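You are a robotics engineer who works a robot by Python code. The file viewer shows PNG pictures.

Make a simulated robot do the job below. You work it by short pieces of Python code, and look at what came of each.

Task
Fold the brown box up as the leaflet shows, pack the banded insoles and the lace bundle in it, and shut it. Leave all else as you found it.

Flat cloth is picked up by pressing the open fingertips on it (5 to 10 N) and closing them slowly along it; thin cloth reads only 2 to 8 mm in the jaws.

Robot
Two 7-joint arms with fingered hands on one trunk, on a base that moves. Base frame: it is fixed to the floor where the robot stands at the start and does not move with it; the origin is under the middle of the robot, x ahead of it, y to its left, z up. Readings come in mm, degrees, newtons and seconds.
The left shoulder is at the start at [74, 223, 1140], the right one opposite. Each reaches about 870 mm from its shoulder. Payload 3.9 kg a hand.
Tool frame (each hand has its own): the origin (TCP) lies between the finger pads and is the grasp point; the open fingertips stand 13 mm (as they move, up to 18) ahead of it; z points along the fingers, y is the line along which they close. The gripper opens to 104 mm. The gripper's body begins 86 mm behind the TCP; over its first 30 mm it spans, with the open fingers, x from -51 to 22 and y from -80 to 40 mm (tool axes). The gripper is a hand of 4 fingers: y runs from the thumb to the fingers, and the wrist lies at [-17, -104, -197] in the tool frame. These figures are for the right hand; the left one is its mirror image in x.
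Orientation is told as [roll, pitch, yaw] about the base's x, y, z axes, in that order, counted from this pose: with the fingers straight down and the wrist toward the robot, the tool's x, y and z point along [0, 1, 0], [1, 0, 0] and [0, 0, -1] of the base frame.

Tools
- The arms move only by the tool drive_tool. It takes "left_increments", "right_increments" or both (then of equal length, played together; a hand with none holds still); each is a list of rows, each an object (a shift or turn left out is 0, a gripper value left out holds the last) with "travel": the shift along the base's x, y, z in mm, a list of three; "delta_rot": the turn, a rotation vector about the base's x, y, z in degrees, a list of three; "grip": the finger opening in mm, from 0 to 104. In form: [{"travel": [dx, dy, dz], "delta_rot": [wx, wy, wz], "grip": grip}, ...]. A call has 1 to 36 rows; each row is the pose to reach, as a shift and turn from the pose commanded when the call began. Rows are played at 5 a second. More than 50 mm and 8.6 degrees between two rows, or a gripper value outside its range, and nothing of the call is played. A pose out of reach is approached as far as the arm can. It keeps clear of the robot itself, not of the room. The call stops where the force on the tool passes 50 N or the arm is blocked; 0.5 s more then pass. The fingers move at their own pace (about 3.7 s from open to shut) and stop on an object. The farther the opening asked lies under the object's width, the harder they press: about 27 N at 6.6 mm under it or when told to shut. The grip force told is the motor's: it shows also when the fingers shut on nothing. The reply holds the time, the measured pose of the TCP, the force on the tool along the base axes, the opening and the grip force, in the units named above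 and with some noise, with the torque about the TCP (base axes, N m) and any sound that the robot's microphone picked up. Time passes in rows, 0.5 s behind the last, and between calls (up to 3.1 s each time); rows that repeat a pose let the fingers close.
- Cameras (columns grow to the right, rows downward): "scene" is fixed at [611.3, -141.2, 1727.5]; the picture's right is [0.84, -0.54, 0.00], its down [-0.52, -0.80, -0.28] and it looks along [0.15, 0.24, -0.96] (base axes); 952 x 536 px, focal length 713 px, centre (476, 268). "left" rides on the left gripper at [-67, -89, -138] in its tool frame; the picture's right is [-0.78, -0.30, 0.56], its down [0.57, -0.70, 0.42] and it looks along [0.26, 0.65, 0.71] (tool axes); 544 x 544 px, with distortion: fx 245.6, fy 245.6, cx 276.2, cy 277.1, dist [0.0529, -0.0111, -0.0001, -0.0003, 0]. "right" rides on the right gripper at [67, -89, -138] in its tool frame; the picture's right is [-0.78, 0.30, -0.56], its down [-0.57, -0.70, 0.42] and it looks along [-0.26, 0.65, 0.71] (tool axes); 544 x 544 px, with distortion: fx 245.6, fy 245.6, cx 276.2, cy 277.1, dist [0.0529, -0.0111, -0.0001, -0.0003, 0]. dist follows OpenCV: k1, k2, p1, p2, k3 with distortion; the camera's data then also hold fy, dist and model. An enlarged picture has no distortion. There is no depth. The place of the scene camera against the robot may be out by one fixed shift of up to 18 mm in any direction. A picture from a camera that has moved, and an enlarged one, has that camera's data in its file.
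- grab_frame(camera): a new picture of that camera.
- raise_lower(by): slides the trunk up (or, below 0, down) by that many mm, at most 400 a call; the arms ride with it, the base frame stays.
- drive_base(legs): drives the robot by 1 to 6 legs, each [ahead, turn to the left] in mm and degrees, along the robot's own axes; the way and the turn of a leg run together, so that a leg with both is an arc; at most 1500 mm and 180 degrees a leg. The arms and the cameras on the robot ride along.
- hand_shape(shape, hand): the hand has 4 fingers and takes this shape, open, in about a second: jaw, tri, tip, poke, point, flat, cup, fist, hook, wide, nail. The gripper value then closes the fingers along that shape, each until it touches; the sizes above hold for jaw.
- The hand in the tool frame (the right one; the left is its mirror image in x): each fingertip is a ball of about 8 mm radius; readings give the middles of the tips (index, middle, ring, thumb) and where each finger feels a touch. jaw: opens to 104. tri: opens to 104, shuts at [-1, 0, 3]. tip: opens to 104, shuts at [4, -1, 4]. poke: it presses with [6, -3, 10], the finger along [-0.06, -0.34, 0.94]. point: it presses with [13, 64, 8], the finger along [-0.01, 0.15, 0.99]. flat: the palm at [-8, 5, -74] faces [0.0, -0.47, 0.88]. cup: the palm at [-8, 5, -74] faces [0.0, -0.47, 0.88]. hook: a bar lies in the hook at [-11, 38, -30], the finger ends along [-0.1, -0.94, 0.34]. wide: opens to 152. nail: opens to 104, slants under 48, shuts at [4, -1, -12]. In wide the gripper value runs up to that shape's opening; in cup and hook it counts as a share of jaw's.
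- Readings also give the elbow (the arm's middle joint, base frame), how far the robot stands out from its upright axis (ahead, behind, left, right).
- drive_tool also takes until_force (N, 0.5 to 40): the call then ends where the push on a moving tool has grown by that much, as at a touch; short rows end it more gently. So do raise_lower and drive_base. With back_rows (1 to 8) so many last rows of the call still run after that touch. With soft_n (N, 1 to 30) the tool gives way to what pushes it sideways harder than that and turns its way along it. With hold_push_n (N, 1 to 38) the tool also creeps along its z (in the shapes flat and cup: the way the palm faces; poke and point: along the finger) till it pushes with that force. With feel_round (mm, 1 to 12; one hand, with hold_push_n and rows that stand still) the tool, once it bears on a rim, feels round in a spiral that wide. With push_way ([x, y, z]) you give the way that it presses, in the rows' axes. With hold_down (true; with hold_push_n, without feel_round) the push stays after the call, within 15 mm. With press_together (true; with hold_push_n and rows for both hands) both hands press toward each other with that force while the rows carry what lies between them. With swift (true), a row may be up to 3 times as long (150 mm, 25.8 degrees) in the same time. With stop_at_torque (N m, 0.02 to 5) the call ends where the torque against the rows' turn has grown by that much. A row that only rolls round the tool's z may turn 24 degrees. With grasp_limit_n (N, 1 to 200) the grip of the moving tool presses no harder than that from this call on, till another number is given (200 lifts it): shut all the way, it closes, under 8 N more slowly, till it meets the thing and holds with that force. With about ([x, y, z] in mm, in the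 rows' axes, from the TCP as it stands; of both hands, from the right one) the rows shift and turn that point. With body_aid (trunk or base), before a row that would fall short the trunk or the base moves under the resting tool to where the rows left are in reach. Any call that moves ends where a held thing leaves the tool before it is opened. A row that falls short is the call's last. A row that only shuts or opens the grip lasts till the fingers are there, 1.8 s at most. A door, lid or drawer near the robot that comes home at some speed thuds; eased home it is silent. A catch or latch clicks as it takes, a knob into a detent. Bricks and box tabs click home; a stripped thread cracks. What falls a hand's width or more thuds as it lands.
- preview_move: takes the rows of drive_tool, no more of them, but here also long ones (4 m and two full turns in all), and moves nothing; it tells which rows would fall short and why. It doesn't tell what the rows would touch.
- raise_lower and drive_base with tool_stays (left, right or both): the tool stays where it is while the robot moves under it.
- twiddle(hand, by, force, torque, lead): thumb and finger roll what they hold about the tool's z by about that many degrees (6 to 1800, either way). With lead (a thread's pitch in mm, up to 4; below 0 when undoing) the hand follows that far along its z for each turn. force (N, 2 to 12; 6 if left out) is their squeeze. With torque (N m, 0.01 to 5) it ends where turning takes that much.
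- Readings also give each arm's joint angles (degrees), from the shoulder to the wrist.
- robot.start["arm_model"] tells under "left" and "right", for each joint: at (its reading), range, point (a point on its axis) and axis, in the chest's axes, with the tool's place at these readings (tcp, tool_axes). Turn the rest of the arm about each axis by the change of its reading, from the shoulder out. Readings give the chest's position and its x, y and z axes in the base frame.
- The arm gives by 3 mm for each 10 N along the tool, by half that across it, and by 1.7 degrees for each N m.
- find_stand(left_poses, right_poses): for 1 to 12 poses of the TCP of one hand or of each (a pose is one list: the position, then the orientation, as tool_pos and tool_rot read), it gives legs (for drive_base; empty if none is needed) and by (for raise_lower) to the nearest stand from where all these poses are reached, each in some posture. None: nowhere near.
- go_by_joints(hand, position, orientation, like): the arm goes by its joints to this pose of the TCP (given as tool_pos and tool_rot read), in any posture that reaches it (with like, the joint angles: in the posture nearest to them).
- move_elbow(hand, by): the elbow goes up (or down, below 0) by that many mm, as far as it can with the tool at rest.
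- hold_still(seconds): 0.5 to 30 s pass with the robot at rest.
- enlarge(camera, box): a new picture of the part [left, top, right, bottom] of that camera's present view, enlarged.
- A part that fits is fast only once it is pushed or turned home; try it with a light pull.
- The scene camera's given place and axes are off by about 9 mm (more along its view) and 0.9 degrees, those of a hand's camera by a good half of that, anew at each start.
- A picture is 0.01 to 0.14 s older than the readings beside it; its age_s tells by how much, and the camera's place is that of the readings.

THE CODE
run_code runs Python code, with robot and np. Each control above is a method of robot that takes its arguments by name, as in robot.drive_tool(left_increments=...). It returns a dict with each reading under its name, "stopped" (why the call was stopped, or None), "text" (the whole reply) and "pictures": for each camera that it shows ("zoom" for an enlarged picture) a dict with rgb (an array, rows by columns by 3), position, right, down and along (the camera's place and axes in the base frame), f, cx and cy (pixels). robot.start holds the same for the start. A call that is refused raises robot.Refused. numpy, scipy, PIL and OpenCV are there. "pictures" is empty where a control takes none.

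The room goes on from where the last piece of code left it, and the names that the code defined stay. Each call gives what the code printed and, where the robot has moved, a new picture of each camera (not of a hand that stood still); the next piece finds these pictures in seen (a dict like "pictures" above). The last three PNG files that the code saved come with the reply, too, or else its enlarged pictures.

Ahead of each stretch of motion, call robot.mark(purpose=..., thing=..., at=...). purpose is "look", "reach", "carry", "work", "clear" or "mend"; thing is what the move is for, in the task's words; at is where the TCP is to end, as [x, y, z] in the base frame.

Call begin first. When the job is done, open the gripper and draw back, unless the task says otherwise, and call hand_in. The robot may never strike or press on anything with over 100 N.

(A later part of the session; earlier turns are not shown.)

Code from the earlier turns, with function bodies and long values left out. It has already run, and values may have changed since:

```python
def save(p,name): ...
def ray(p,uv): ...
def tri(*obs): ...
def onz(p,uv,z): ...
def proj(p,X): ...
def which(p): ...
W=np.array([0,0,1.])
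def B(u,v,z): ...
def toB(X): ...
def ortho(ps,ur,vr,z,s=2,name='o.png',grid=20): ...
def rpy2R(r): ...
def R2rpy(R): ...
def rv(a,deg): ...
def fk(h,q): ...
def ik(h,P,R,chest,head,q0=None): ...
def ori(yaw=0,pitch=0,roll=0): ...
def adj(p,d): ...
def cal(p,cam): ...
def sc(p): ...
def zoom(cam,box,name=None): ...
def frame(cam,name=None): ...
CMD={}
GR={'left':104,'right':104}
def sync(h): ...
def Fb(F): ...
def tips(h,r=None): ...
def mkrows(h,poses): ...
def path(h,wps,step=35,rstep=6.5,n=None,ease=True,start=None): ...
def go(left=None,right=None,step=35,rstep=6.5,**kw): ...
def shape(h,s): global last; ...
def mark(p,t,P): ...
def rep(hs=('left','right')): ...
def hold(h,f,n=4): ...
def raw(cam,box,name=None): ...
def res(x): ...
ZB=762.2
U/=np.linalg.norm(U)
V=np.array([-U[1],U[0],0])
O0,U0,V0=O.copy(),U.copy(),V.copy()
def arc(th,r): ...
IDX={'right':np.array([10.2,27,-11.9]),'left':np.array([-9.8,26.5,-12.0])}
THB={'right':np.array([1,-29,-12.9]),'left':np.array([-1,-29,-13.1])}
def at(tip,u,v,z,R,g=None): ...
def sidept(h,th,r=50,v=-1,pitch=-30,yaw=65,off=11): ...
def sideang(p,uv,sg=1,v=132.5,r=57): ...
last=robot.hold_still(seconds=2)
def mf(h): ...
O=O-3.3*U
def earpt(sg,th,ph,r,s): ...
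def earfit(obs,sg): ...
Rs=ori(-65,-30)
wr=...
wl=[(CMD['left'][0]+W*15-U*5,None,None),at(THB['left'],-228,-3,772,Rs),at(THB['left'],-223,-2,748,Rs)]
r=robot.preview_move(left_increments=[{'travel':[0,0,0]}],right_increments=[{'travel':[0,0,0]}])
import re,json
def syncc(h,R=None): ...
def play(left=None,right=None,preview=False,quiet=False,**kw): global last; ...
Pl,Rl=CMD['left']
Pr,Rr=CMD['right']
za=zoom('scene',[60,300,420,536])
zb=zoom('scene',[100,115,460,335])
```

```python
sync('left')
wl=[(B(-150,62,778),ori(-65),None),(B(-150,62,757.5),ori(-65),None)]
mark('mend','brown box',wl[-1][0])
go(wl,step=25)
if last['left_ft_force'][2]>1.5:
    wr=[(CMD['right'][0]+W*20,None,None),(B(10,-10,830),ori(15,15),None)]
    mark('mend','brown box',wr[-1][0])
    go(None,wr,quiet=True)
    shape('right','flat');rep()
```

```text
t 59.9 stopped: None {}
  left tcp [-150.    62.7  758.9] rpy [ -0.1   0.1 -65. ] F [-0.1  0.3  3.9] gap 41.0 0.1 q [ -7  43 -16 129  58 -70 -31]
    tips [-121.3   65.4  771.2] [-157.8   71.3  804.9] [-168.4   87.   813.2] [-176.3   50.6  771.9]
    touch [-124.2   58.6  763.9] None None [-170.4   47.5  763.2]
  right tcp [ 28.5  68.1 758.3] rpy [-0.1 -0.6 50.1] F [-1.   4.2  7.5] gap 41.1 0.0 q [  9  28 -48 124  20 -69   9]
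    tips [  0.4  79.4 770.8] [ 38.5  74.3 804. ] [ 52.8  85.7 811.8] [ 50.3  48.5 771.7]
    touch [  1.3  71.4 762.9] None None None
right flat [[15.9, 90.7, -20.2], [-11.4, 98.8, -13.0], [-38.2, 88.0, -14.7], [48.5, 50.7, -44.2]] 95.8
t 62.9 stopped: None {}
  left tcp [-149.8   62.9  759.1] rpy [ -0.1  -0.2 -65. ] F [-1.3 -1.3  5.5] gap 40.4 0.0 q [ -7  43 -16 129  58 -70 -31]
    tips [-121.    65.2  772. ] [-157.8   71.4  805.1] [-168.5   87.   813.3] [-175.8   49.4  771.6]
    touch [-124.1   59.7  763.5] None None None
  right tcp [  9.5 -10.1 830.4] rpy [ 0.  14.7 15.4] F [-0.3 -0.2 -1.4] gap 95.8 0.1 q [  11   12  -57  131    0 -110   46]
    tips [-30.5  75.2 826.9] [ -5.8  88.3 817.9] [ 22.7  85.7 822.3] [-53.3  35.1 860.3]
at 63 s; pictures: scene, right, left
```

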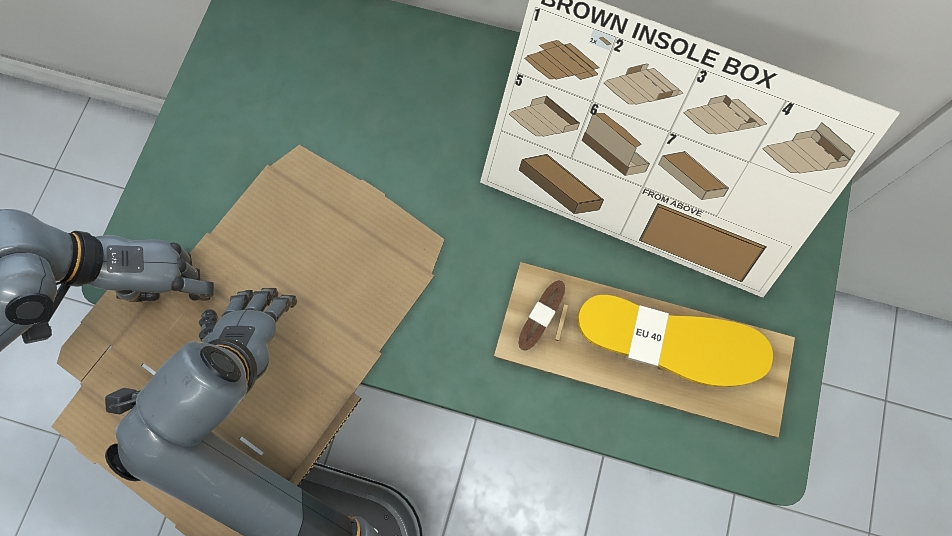

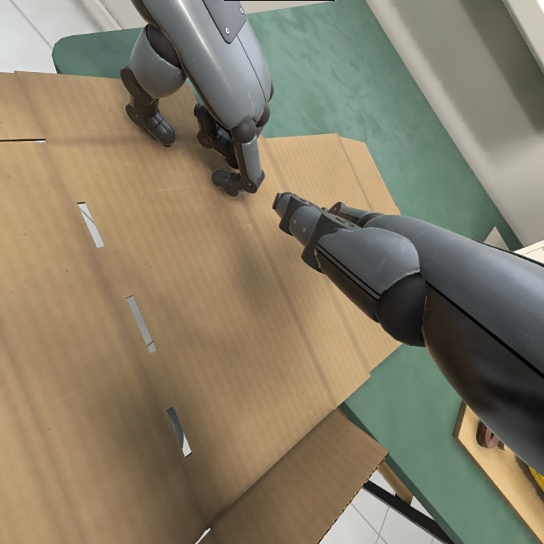

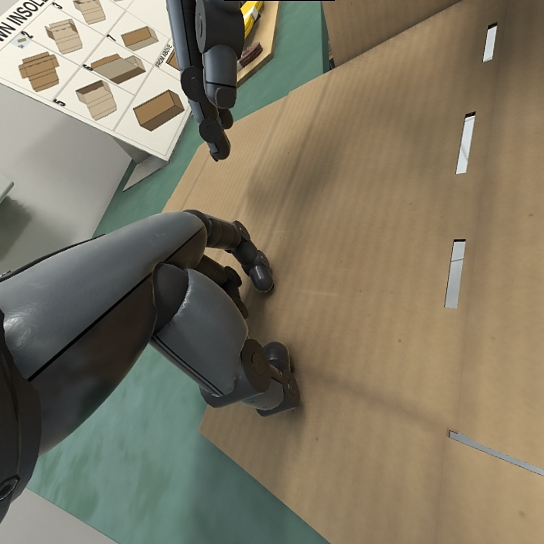

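```python
MID=np.array([-11.4,98.8,-13.0])
Rf=ori(40,-7)
wr=[at(MID,-52,40,785,Rf),at(MID,-52,40,766,Rf)]
go(None,wr+[at(MID,-12,112,766,ori(58,-7))],preview=True)
mark('mend','brown box',wr[-1][0])
go(None,wr,step=25)
za=zoom('scene',[40,300,400,536]);zb=zoom('scene',[100,115,460,335])
_=ortho([frame('scene'),za,zb],(-320,260),(-240,400),ZB,2,'a.png')
```

```text
preview: ['every row is in reach']
t 64.8 stopped: None {}
  left tcp [-149.8   62.9  759.2] rpy [ -0.1  -0.2 -65. ] F [-2.  -0.6  7.2] gap 40.1 0.1 q [ -7  43 -16 129  58 -70 -31]
    tips [-121.    65.2  772.1] [-157.8   71.4  805.2] [-168.5   87.   813.4] [-175.8   49.4  771.7]
    touch [-124.5   59.1  762.9] None None None
  right tcp [  0.6 -43.  739.4] rpy [-0.3 -7.  40.5] F [ 0.  -0.1 -0.5] gap 0.1 0.1 q [ -2  36 -68 131 -15 -60  38]
    tips [-71.9  15.7 775.1] [-58.9  43.  771.3] [-30.6  53.3 775.2] [-63.8 -31.2 792.7]
at 65 s; pictures: scene, right, a.png
```

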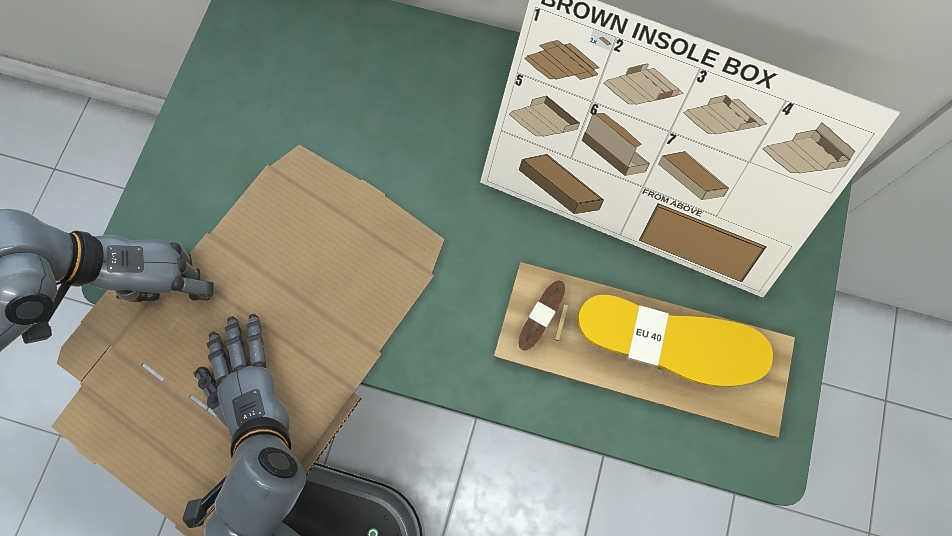

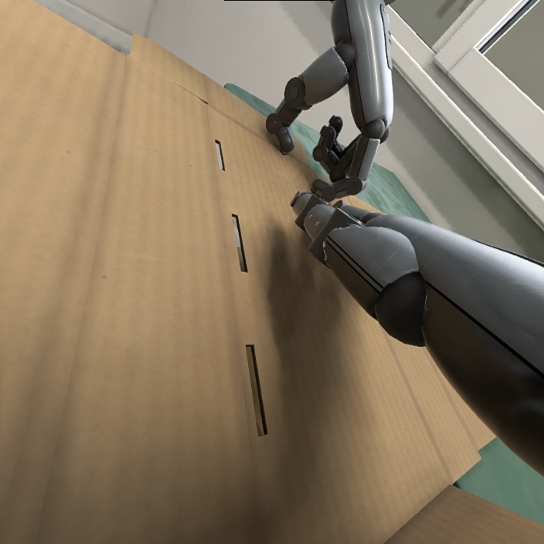

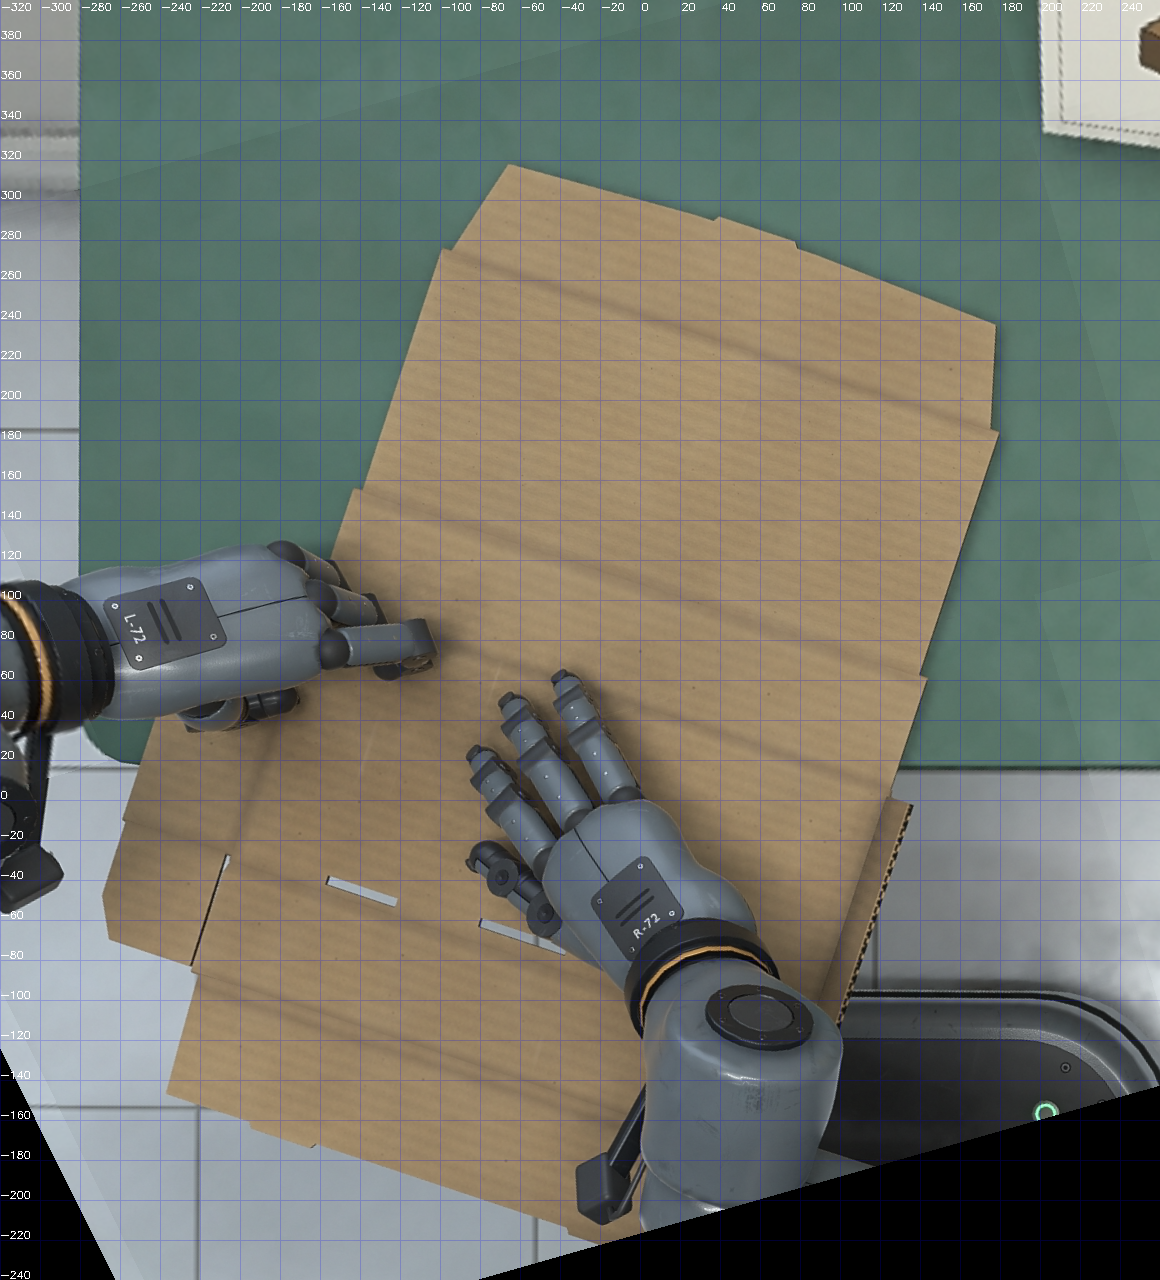

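```python
MID=np.array(last['right_fingertips'][1]);print(last['right_fingertips'])
sync('right');Rf=ori(40,-7,5)
play(right=[at(MID,-60,40,z,ori(40,-7,r)) for z,r in ((769,3),(766,5),(763,5))])
```

```text
[[16.9, 95.3, -24.4], [-10.7, 107.1, -18.9], [-38.9, 97.1, -23.9], [41.1, 56.9, -46.9]]
t 65.8 stopped: None {}
  left tcp [-150.    62.7  759.3] rpy [  0.   -0.2 -65. ] F [-2.1 -0.8  5.7] gap 39.9 0.1 q [ -7  43 -16 129  58 -70 -31]
    tips [-121.1   65.   772.2] [-157.9   71.1  805.3] [-168.6   86.8  813.6] [-175.9   49.2  771.8]
    touch [-124.6   59.   763.3] None None None
  right tcp [ -1.3 -47.4 736.1] rpy [ 5.  -7.7 39.4] F [-0.2 -1.   3.1] gap 0.1 0.0 q [ -3  38 -67 131 -11 -54  39]
    tips [-70.4  13.5 774.4] [-56.9  40.1 770.2] [-29.2  51.2 770.5] [-61.3 -32.5 793.6]
    touch None [-56.8  40.4 763.7] [-29.4  51.3 763.2] None
at 66 s; pictures: scene, right
```

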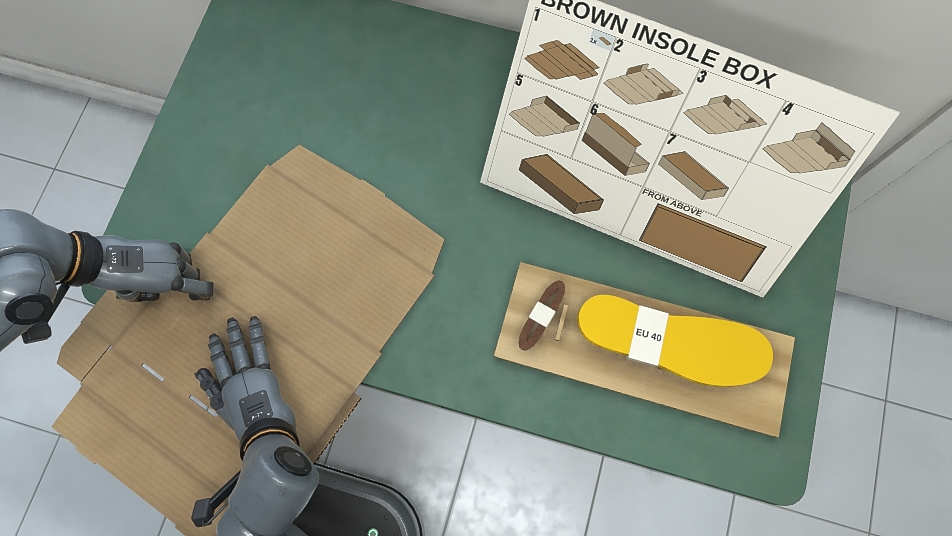

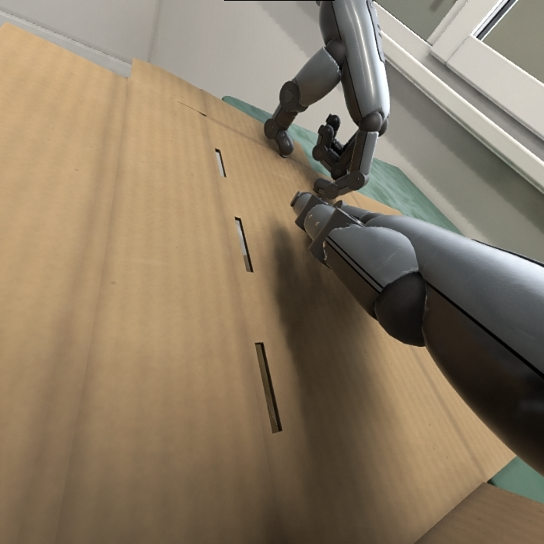

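```python
syncc('left')
Pr,Rr=CMD['right'];Rz=rv(W,18.3);o1=B(-61.1,-75.9,0);o2=B(15,0,0)
Pe=o2+Rz@(Pr-o1)-W*5
pr=[(Pr-W*2,Rr,None),(Pr-W*4,Rr,None)];pr+=path('right',[(Pe,Rz@Rr,None)],step=9,rstep=2,start=(Pr-W*4,Rr,GR['right']))
Pl,Rl=CMD['left']
pl=[(Pl+W*6,Rl,None),(Pl+W*22,Rl,None),(Pl+W*40-U*3,Rl,None)];pl+=path('left',[at(THB['left'],-212,-3,795,Rs)],n=len(pr)-3,start=(pl[-1][0],Rl,40))
play(pl,pr,preview=True)
mark('mend','brown box',Pe)
play(pl,pr)
za=zoom('scene',[90,300,450,502]);zb=zoom('scene',[120,95,480,305])
_=ortho([frame('scene'),za,zb],(-260,260),(-150,400),ZB,2,'a.png')
```

```text
preview: ['every row is in reach']
t 70.0 stopped: None {}
  left tcp [-184.3   10.2  799.1] rpy [  0.1 -30.1 -64.7] F [ 0.9 -0.   0.5] gap 40.6 0.1 q [-30  34  11 131  96 -66 -66]
    tips [-164.5    8.4  823.8] [-212.6    8.9  837.2] [-226.7   22.9  842.9] [-212.3   -4.5  795.4]
  right tcp [ 58.9  47.7 733.9] rpy [ 4.7 -8.9 58.4] F [-2.2 -2.5  8.4] gap 0.1 0.1 q [ 20  57 -63 126  34 -35  16]
    tips [-25.7  82.3 774. ] [-21.5 112.2 769.8] [  1.1 130.9 768.1] [ -1.8  41.5 792.2]
    touch None [-20.9 112.2 763.2] [  0.7 131.2 763.8] None
at 70 s; pictures: scene, right, left, a.png
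```

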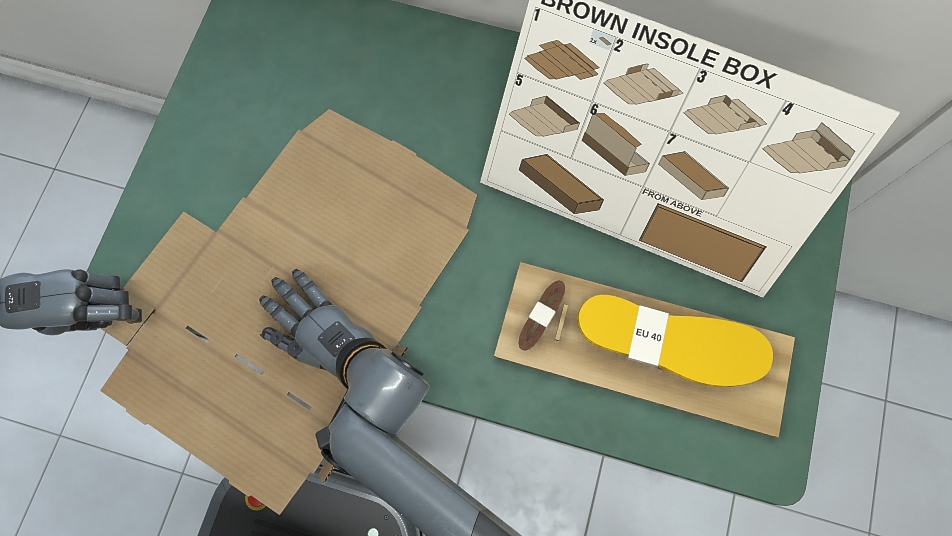

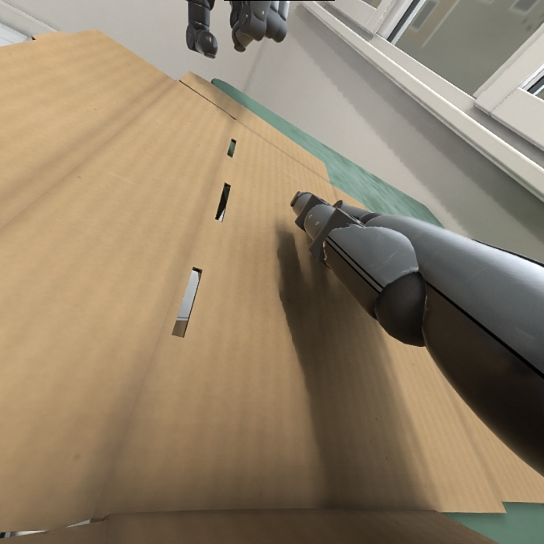

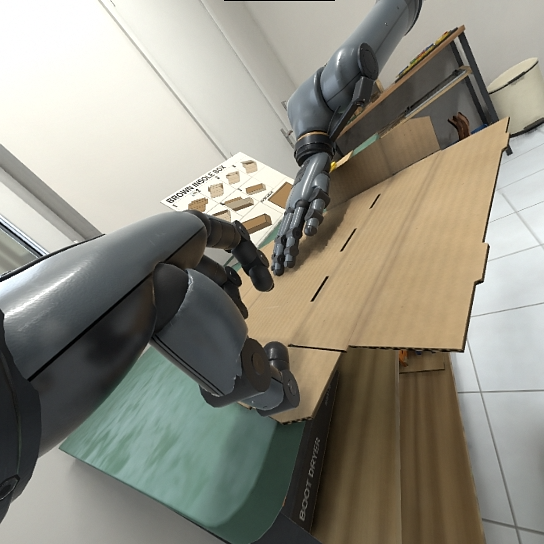

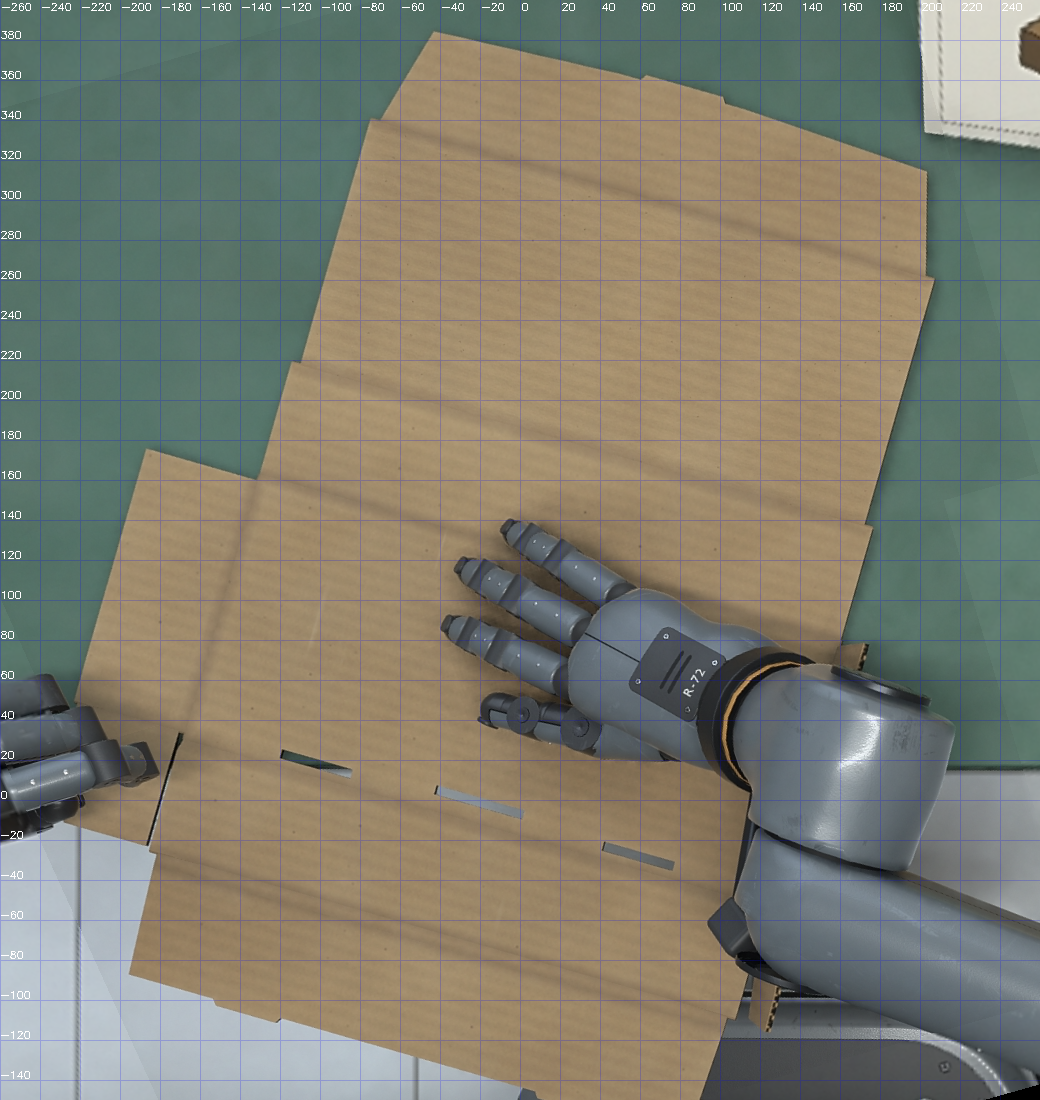

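```python
sync('left')
def turned(ub,vb,a):
    "a point of the blank after turning it by a about the pads"
    p=np.array([-22.75,-9.2,0])+rv(W,-15.9)@np.array([ub,vb,0]);c=np.array([-10,121.5,0]);return (c+rv(W,a)@(p-c))[:2]
Rl=ori(-35,5);a=turned(-178,147,0)
pl=path('left',[at(IDX['left'],*a,790,Rl),at(IDX['left'],*a,771,Rl)])+[at(IDX['left'],*a,z,Rl) for z in (768.5,767.3)]
mark('mend','brown box',pl[-1][0])
play(pl)
```

```text
t 72.9 stopped: None {}
  left tcp [-176.1  166.6  757.1] rpy [  0.    4.8 -35.2] F [-0.3 -0.4  1.7] gap 40.8 0.0 q [  6  37 -20 114  39 -71  -2]
    tips [-152.3  182.7  767.3] [-184.8  173.2  803.2] [-201.4  182.1  811.8] [-191.2  142.9  772.1]
    touch [-153.3  182.9  760.1] None None None
  right tcp [ 59.   47.8 733.9] rpy [ 4.7 -8.8 58.4] F [-2.4 -0.8  9. ] gap 0.1 0.0 q [ 21  57 -64 126  34 -34  17]
    tips [-25.7  82.4 773.9] [-21.5 112.3 769.6] [  1.2 130.6 769. ] [ -1.9  41.6 792.1]
    touch None [-20.6 112.9 762.5] [  0.7 130.1 762.5] None
at 73 s; pictures: scene, left
```

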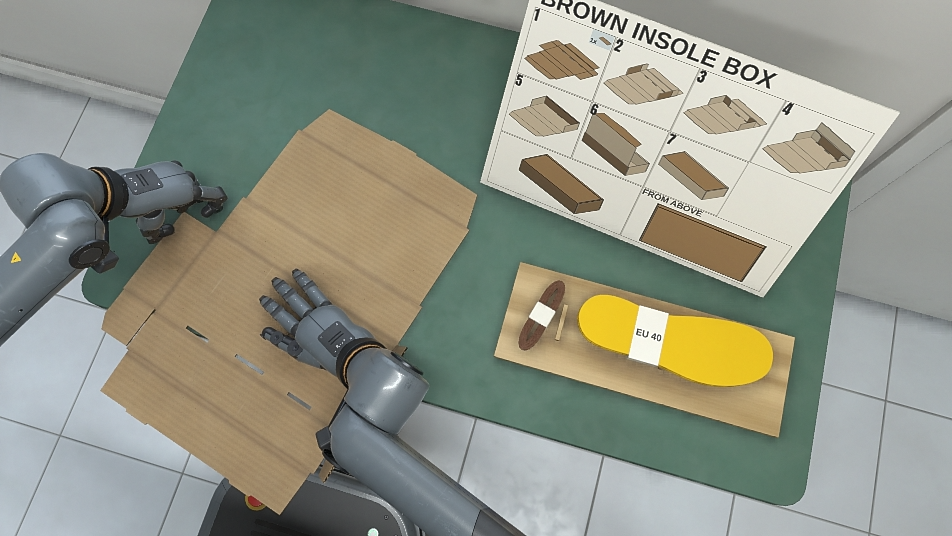

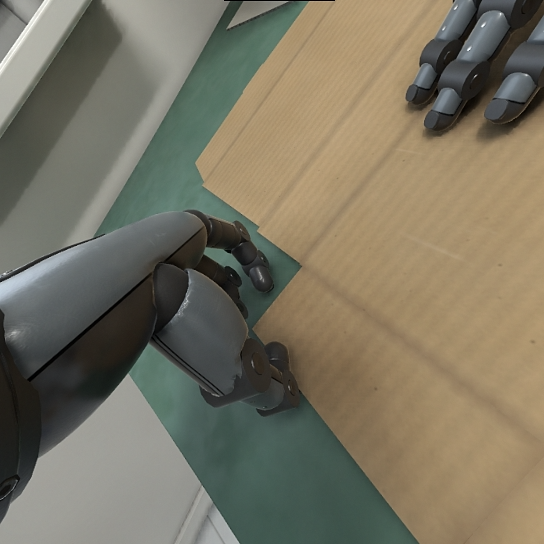

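```python
Pr,Rr=CMD['right'];c=B(-10,121.5,0)
As=[0,0,1.5,4,7,10,13,15,15.9]
pl=[at(IDX['left'],*turned(-178,143 if i==0 else 138,a),767.1,Rl) for i,a in enumerate(As)]
pr=[(c+rv(W,a*.75)@(Pr-c),rv(W,a*.75)@Rr,None) for a in As]
mark('mend','brown box',pl[-1][0])
play(pl,pr)
za=zoom('scene',[90,300,450,502]);zb=zoom('scene',[120,95,480,305])
_=ortho([frame('scene'),za,zb],(-260,260),(-150,400),ZB,2,'a.png')
```

```text
t 75.2 stopped: None {}
  left tcp [-186.3  115.9  758.2] rpy [  0.    4.7 -35. ] F [1.8 4.5 2. ] gap 40.3 0.1 q [ -3  40 -18 124  38 -71  -1]
    tips [-161.5  133.4  766.6] [-195.2  122.4  804.3] [-211.8  131.3  812.9] [-201.4   92.2  773.2]
    touch [-162.6  127.9  760. ] None None None
  right tcp [ 73.5  63.9 733.6] rpy [ 4.4 -9.1 70.8] F [-1.3 -2.3  8.4] gap 0.1 0.0 q [ 36  62 -71 123  62 -28  -6]
    tips [-16.5  79.4 774. ] [-18.5 109.3 768.6] [ -0.6 132.3 769.4] [ 15.6  44.5 791.9]
    touch None [-17.6 109.4 763.5] [ -1.4 132.1 763.3] None
at 75 s; pictures: scene, right, left, a.png
```

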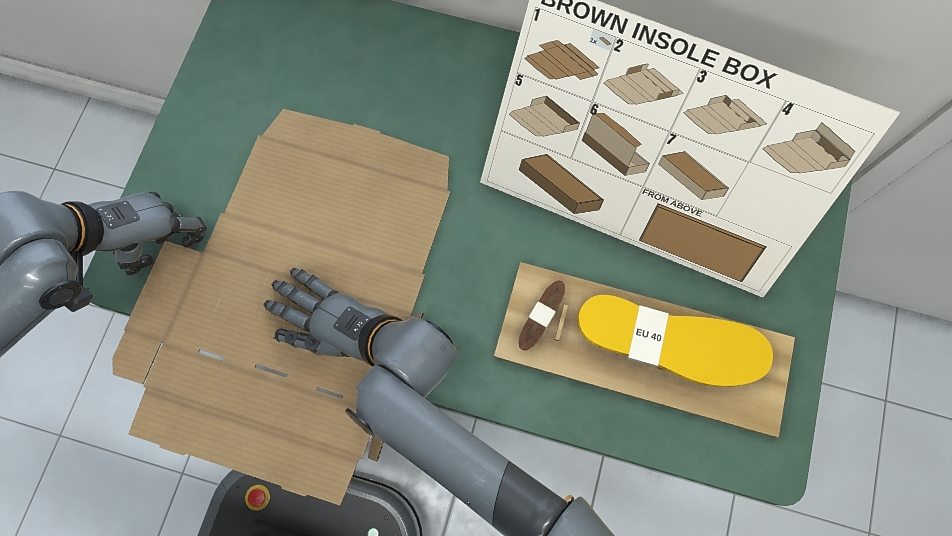

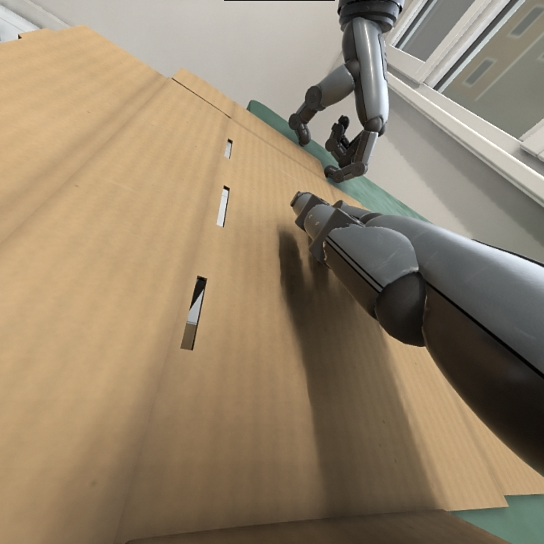

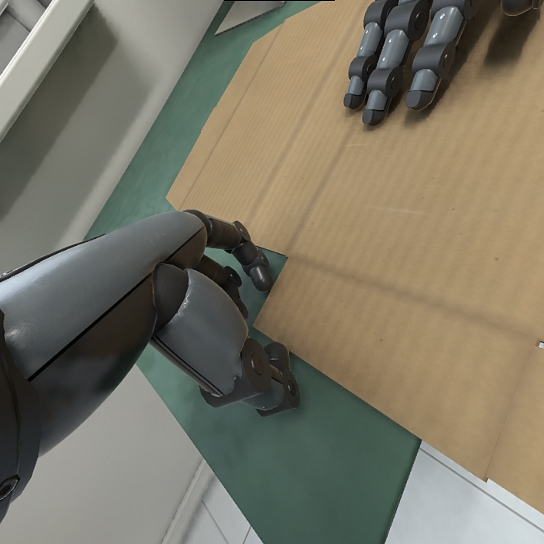

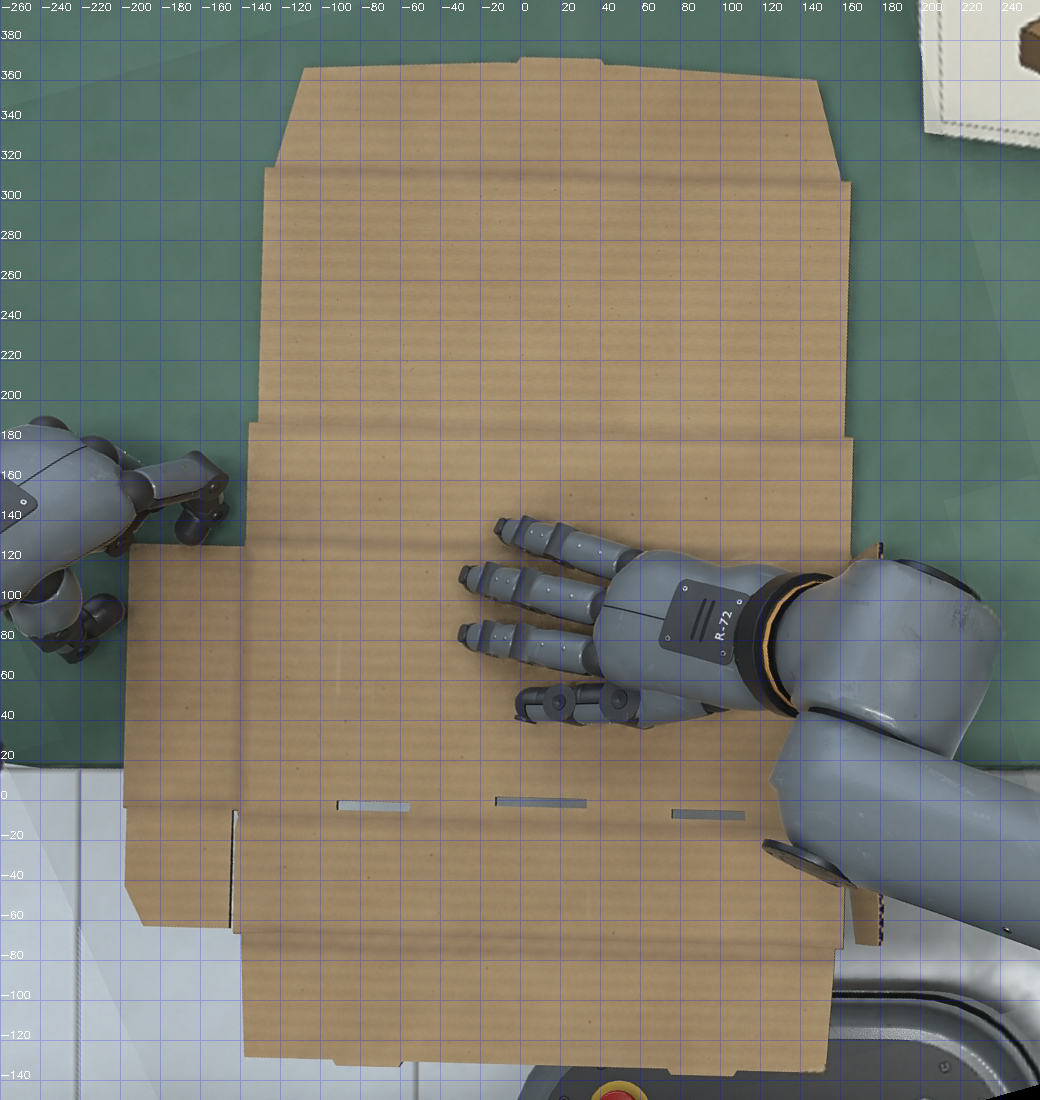

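```python
def setbox(u,v,a):
    global O,U,V
    O=B(u,v,0);Rz=rv(W,a) if a else np.eye(3);U=Rz@U;V=Rz@V
def T0(u,v,z): return O0+u*U0+v*V0+z*W
c=B(-18.5,109.3,768);Pr,Rr=CMD['right'];ax=Rr[:,1]*[1,1,0];Rx=rv(ax,-9)
setbox(10.4,-9.6,-1.4)
print('table edge',toB(T0(-200,-132.5,759)),toB(T0(200,-132.5,759)))
Rs=ori(-65,-30);Pl,Rl=CMD['left']
wl=[(Pl+W*22+V*5-U*3,Rl,None),at(THB['left'],-228,1,785,Rs),at(THB['left'],-223,1,747.5,Rs)]
mark('reach','left side wall of the brown box',wl[-1][0])
go(wl,[(c+Rx@(Pr-c)-W*2,Rx@Rr,None)])
```

```text
table edge [-199.2   20.5  759. ] [200.7  30.3 759. ]
t 78.5 stopped: None {}
  left tcp [-192.4   16.2  749.3] rpy [ -0.2 -30.  -65.2] F [ 1.   0.2 -0.8] gap 40.7 0.0 q [-28  36   6 124  98 -64 -73]
    tips [-173.    13.7  772.2] [-220.7   15.4  787.4] [-234.7   29.6  793. ] [-220.6    1.8  745.6]
  right tcp [ 63.9  80.  730.8] rpy [-4.1 -9.  73.1] F [-2.1 -1.6 10.2] gap 0.1 0.1 q [ 29  61 -69 124  44 -29   0]
    tips [-28.2  88.8 769.9] [-29.9 119.2 767.6] [-13.  141.7 772.1] [  3.8  51.9 783. ]
    touch [-27.9  89.4 762.1] [-30.4 118.8 762.8] None None
at 78 s; pictures: scene, right, left
```

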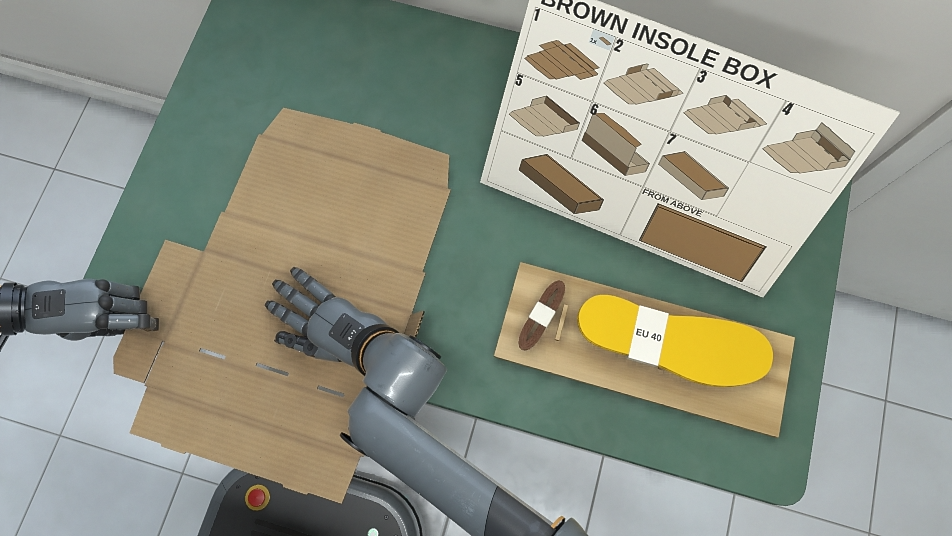

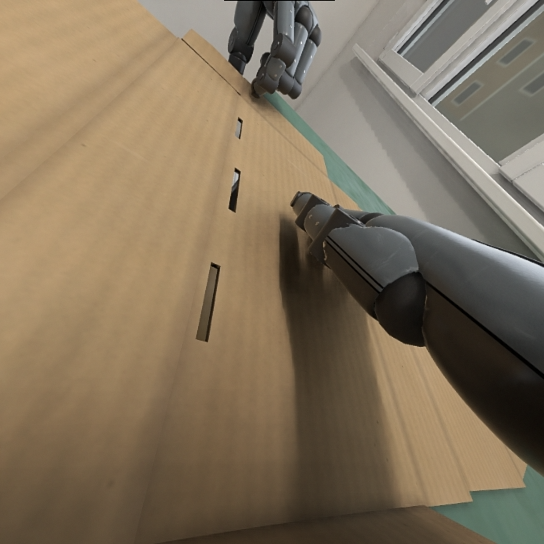

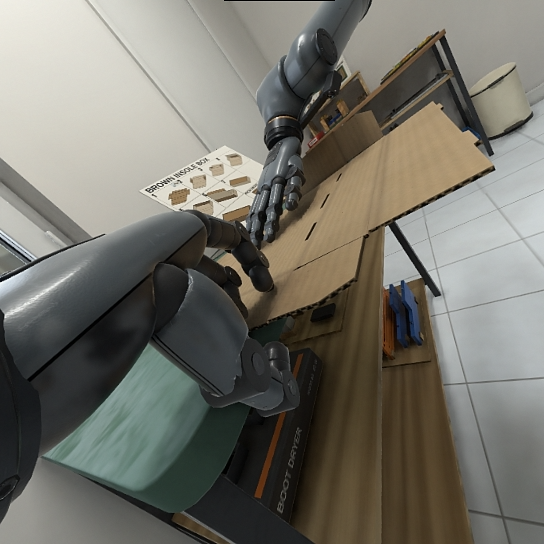

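```python
sync('left')
pl=[at(THB['left'],-212,1,747.5,Rs,40),at(THB['left'],-203,1,747.5,Rs,40)]+[sidept('left',t,r=48.5,v=v,pitch=p,yaw=y,off=o) for t,v,p,y,o in ((2,1,-30,65,11),(10,1,-30,65,11),(20,2,-30,65,11),(32,3,-29,65,11),(45,5,-27,66,11),(58,7,-25,67,11),(71,9,-23,68,11),(84,11,-21,70,11),(97,13,-19,72,11),(110,15,-17,74,11.5),(123,17,-16,76,11.5),(135,18,-15,78,11.5),(144,18,-15,78,11.5),(149,18,-15,78,11.5))]
mark('work','fold the left side wall up',pl[-1][0])
play(pl)
z=zoom('scene',[90,210,330,410],'a.png');
```

```text
t 82.2 stopped: None {}
  left tcp [-89.   25.5 794.7] rpy [  0.1 -14.9 -78. ] F [-6.2 -0.7  5.8] gap 39.4 0.1 q [-10  44 -16 136  74 -65 -44]
    tips [-65.3  19.9 812.4] [-106.1   33.   838.3] [-115.    50.2  845.6] [-118.5   18.7  801.3]
    touch None None None [-110.7   14.6  794.1]
  right tcp [ 64.7  81.8 731. ] rpy [-4.2 -9.2 72.5] F [ 1.2 -0.3 10.1] gap 96.1 0.1 q [ 29  61 -69 124  43 -29   1]
    tips [-28.4  92.2 771.2] [-28.3 120.6 766.8] [-11.4 144.2 772.7] [  4.5  54.2 783.3]
    touch None [-27.9 121.5 761.8] None None
at 82 s; pictures: scene, left, a.png
```

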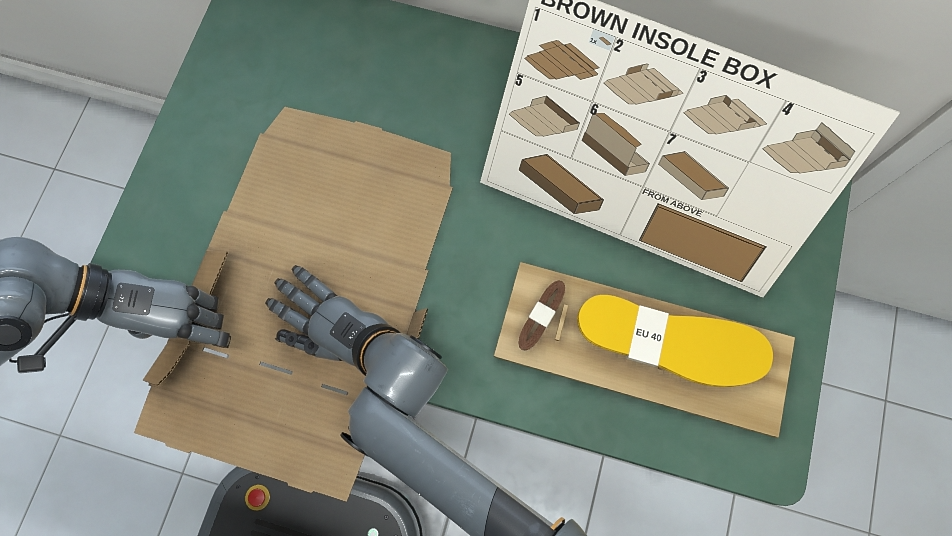

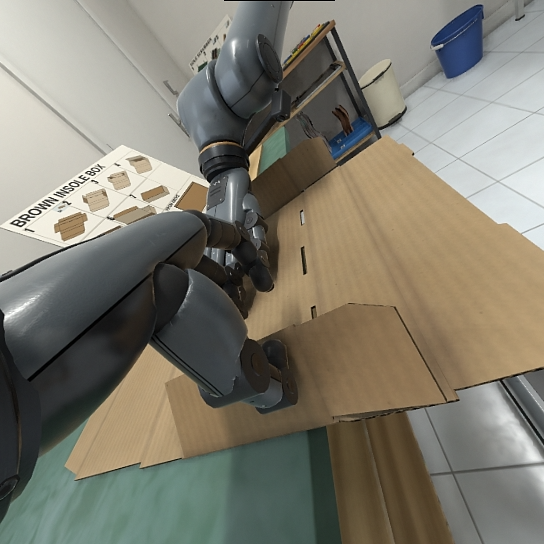

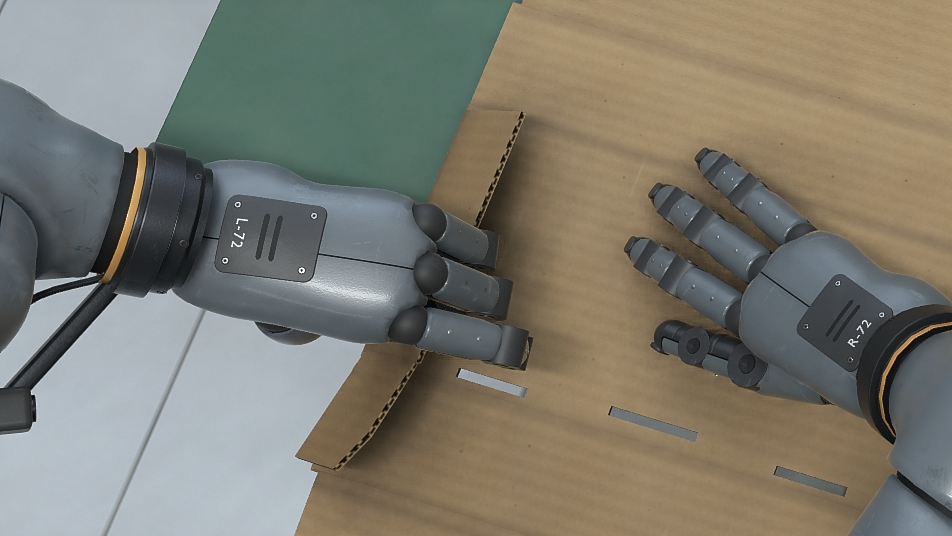

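```python
def fitbox(obs,apply=True,z=None):
    A=np.array([toB(onz(p,uv,b[2] if len(b)>2 else ZB))[:2] for p,uv,b in obs]);Bq=np.array([b[:2] for _,_,b in obs],float)
    a,b=A-A.mean(0),Bq-Bq.mean(0);ang=np.arctan2((b[:,0]*a[:,1]-b[:,1]*a[:,0]).sum(),(a*b).sum())
    Rz=np.array([[np.cos(ang),-np.sin(ang)],[np.sin(ang),np.cos(ang)]]);t=A.mean(0)-Rz@Bq.mean(0)
    print('box shift',t,'turn',round(np.degrees(ang),2),'res',np.linalg.norm(A-Bq@Rz.T-t,axis=1))
    if apply: setbox(*t,np.degrees(ang))
fitbox([(z,(458,372),(-102,4.6)),(z,(845.5,492),(102,4.6)),(z,(513,3),(-151,194))])
print(sideang(z,(522,113),-1))
def TH(h,g):
    x=np.clip((g-48)/56,0,1);sg=1 if h=='right' else -1
    return np.array([sg*(1-.7*x),-(min(g,48)/2+9)-27*x,-13+14*x])
def earpush(h,ph,th=66,r=27,s=42,off=10.5):
    t=np.radians(th);p=np.radians(ph);a=np.array([np.cos(t),0,np.sin(t)]);n=np.array([-np.sin(t),0,np.cos(t)]);f=np.array([0,-1.,0])
    X=np.array([152,0,761.])+r*a+s*(np.cos(p)*f+np.sin(p)*n)+off*(np.sin(p)*f-np.cos(p)*n)
    X[0]*=1 if h=='right' else -1;return X
pl=[]
for i,(t,r,v) in enumerate(((138,47,18),(124,47,17),(108,47,15),(92,46,12),(77,45,8),(63,44,2),(53,42,-8),(46,40,-18),(40,38,-28),(35,36,-36),(32,35,-40),(31,34.5,-41))):
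    g=min(104,40+5.5*(i+1));a=np.radians(t);f=(i+1)/12
    pl.append(at(TH('left',g),-(152+r*np.cos(a)+11*np.sin(a)),v,761+r*np.sin(a)-11*np.cos(a)+10*f*f,ori(-78+13*f,-15-8*f),g))
print(toB(pl[-1][0]+pl[-1][1]@TH('left',104)),earpush('left',-18))
play(pl,preview=True)
mark('reach','left ear of the brown box',pl[-1][0])
play(pl)
z=zoom('scene',[90,210,330,410],'a.png');
```

```text
box shift [4.7 5.1] turn 0.49 res [0.1 0.  0. ]
(np.float64(140.5), np.float64(0.5))
[-187.2  -41.   779.3] [-184.   -36.7  776.3]
preview: ['every row is in reach']
t 85.0 stopped: None {}
  left tcp [-137.1  -17.8  805.2] rpy [  0.2 -22.9 -65.2] F [-0.5  0.2  0.1] gap 99.7 0.0 q [-34  39   0 144  79 -58 -52]
    tips [-83.4  -6.4 825.5] [-160.9  -16.8  846.2] [-174.2   -2.4  852.8] [-186.7  -40.8  780. ]
  right tcp [ 60.9  76.1 730.7] rpy [-4.1 -9.1 72. ] F [ 1.3 -0.3 11.2] gap 96.1 0.1 q [ 29  61 -69 124  43 -29   1]
    tips [-31.4  86.5 769.7] [-31.8 115.8 766.3] [-14.8 139.3 772.2] [  0.4  49.2 783. ]
    touch [-31.4  87.7 762.1] [-33.  116.3 762. ] None None
at 85 s; pictures: scene, right, left, a.png
```

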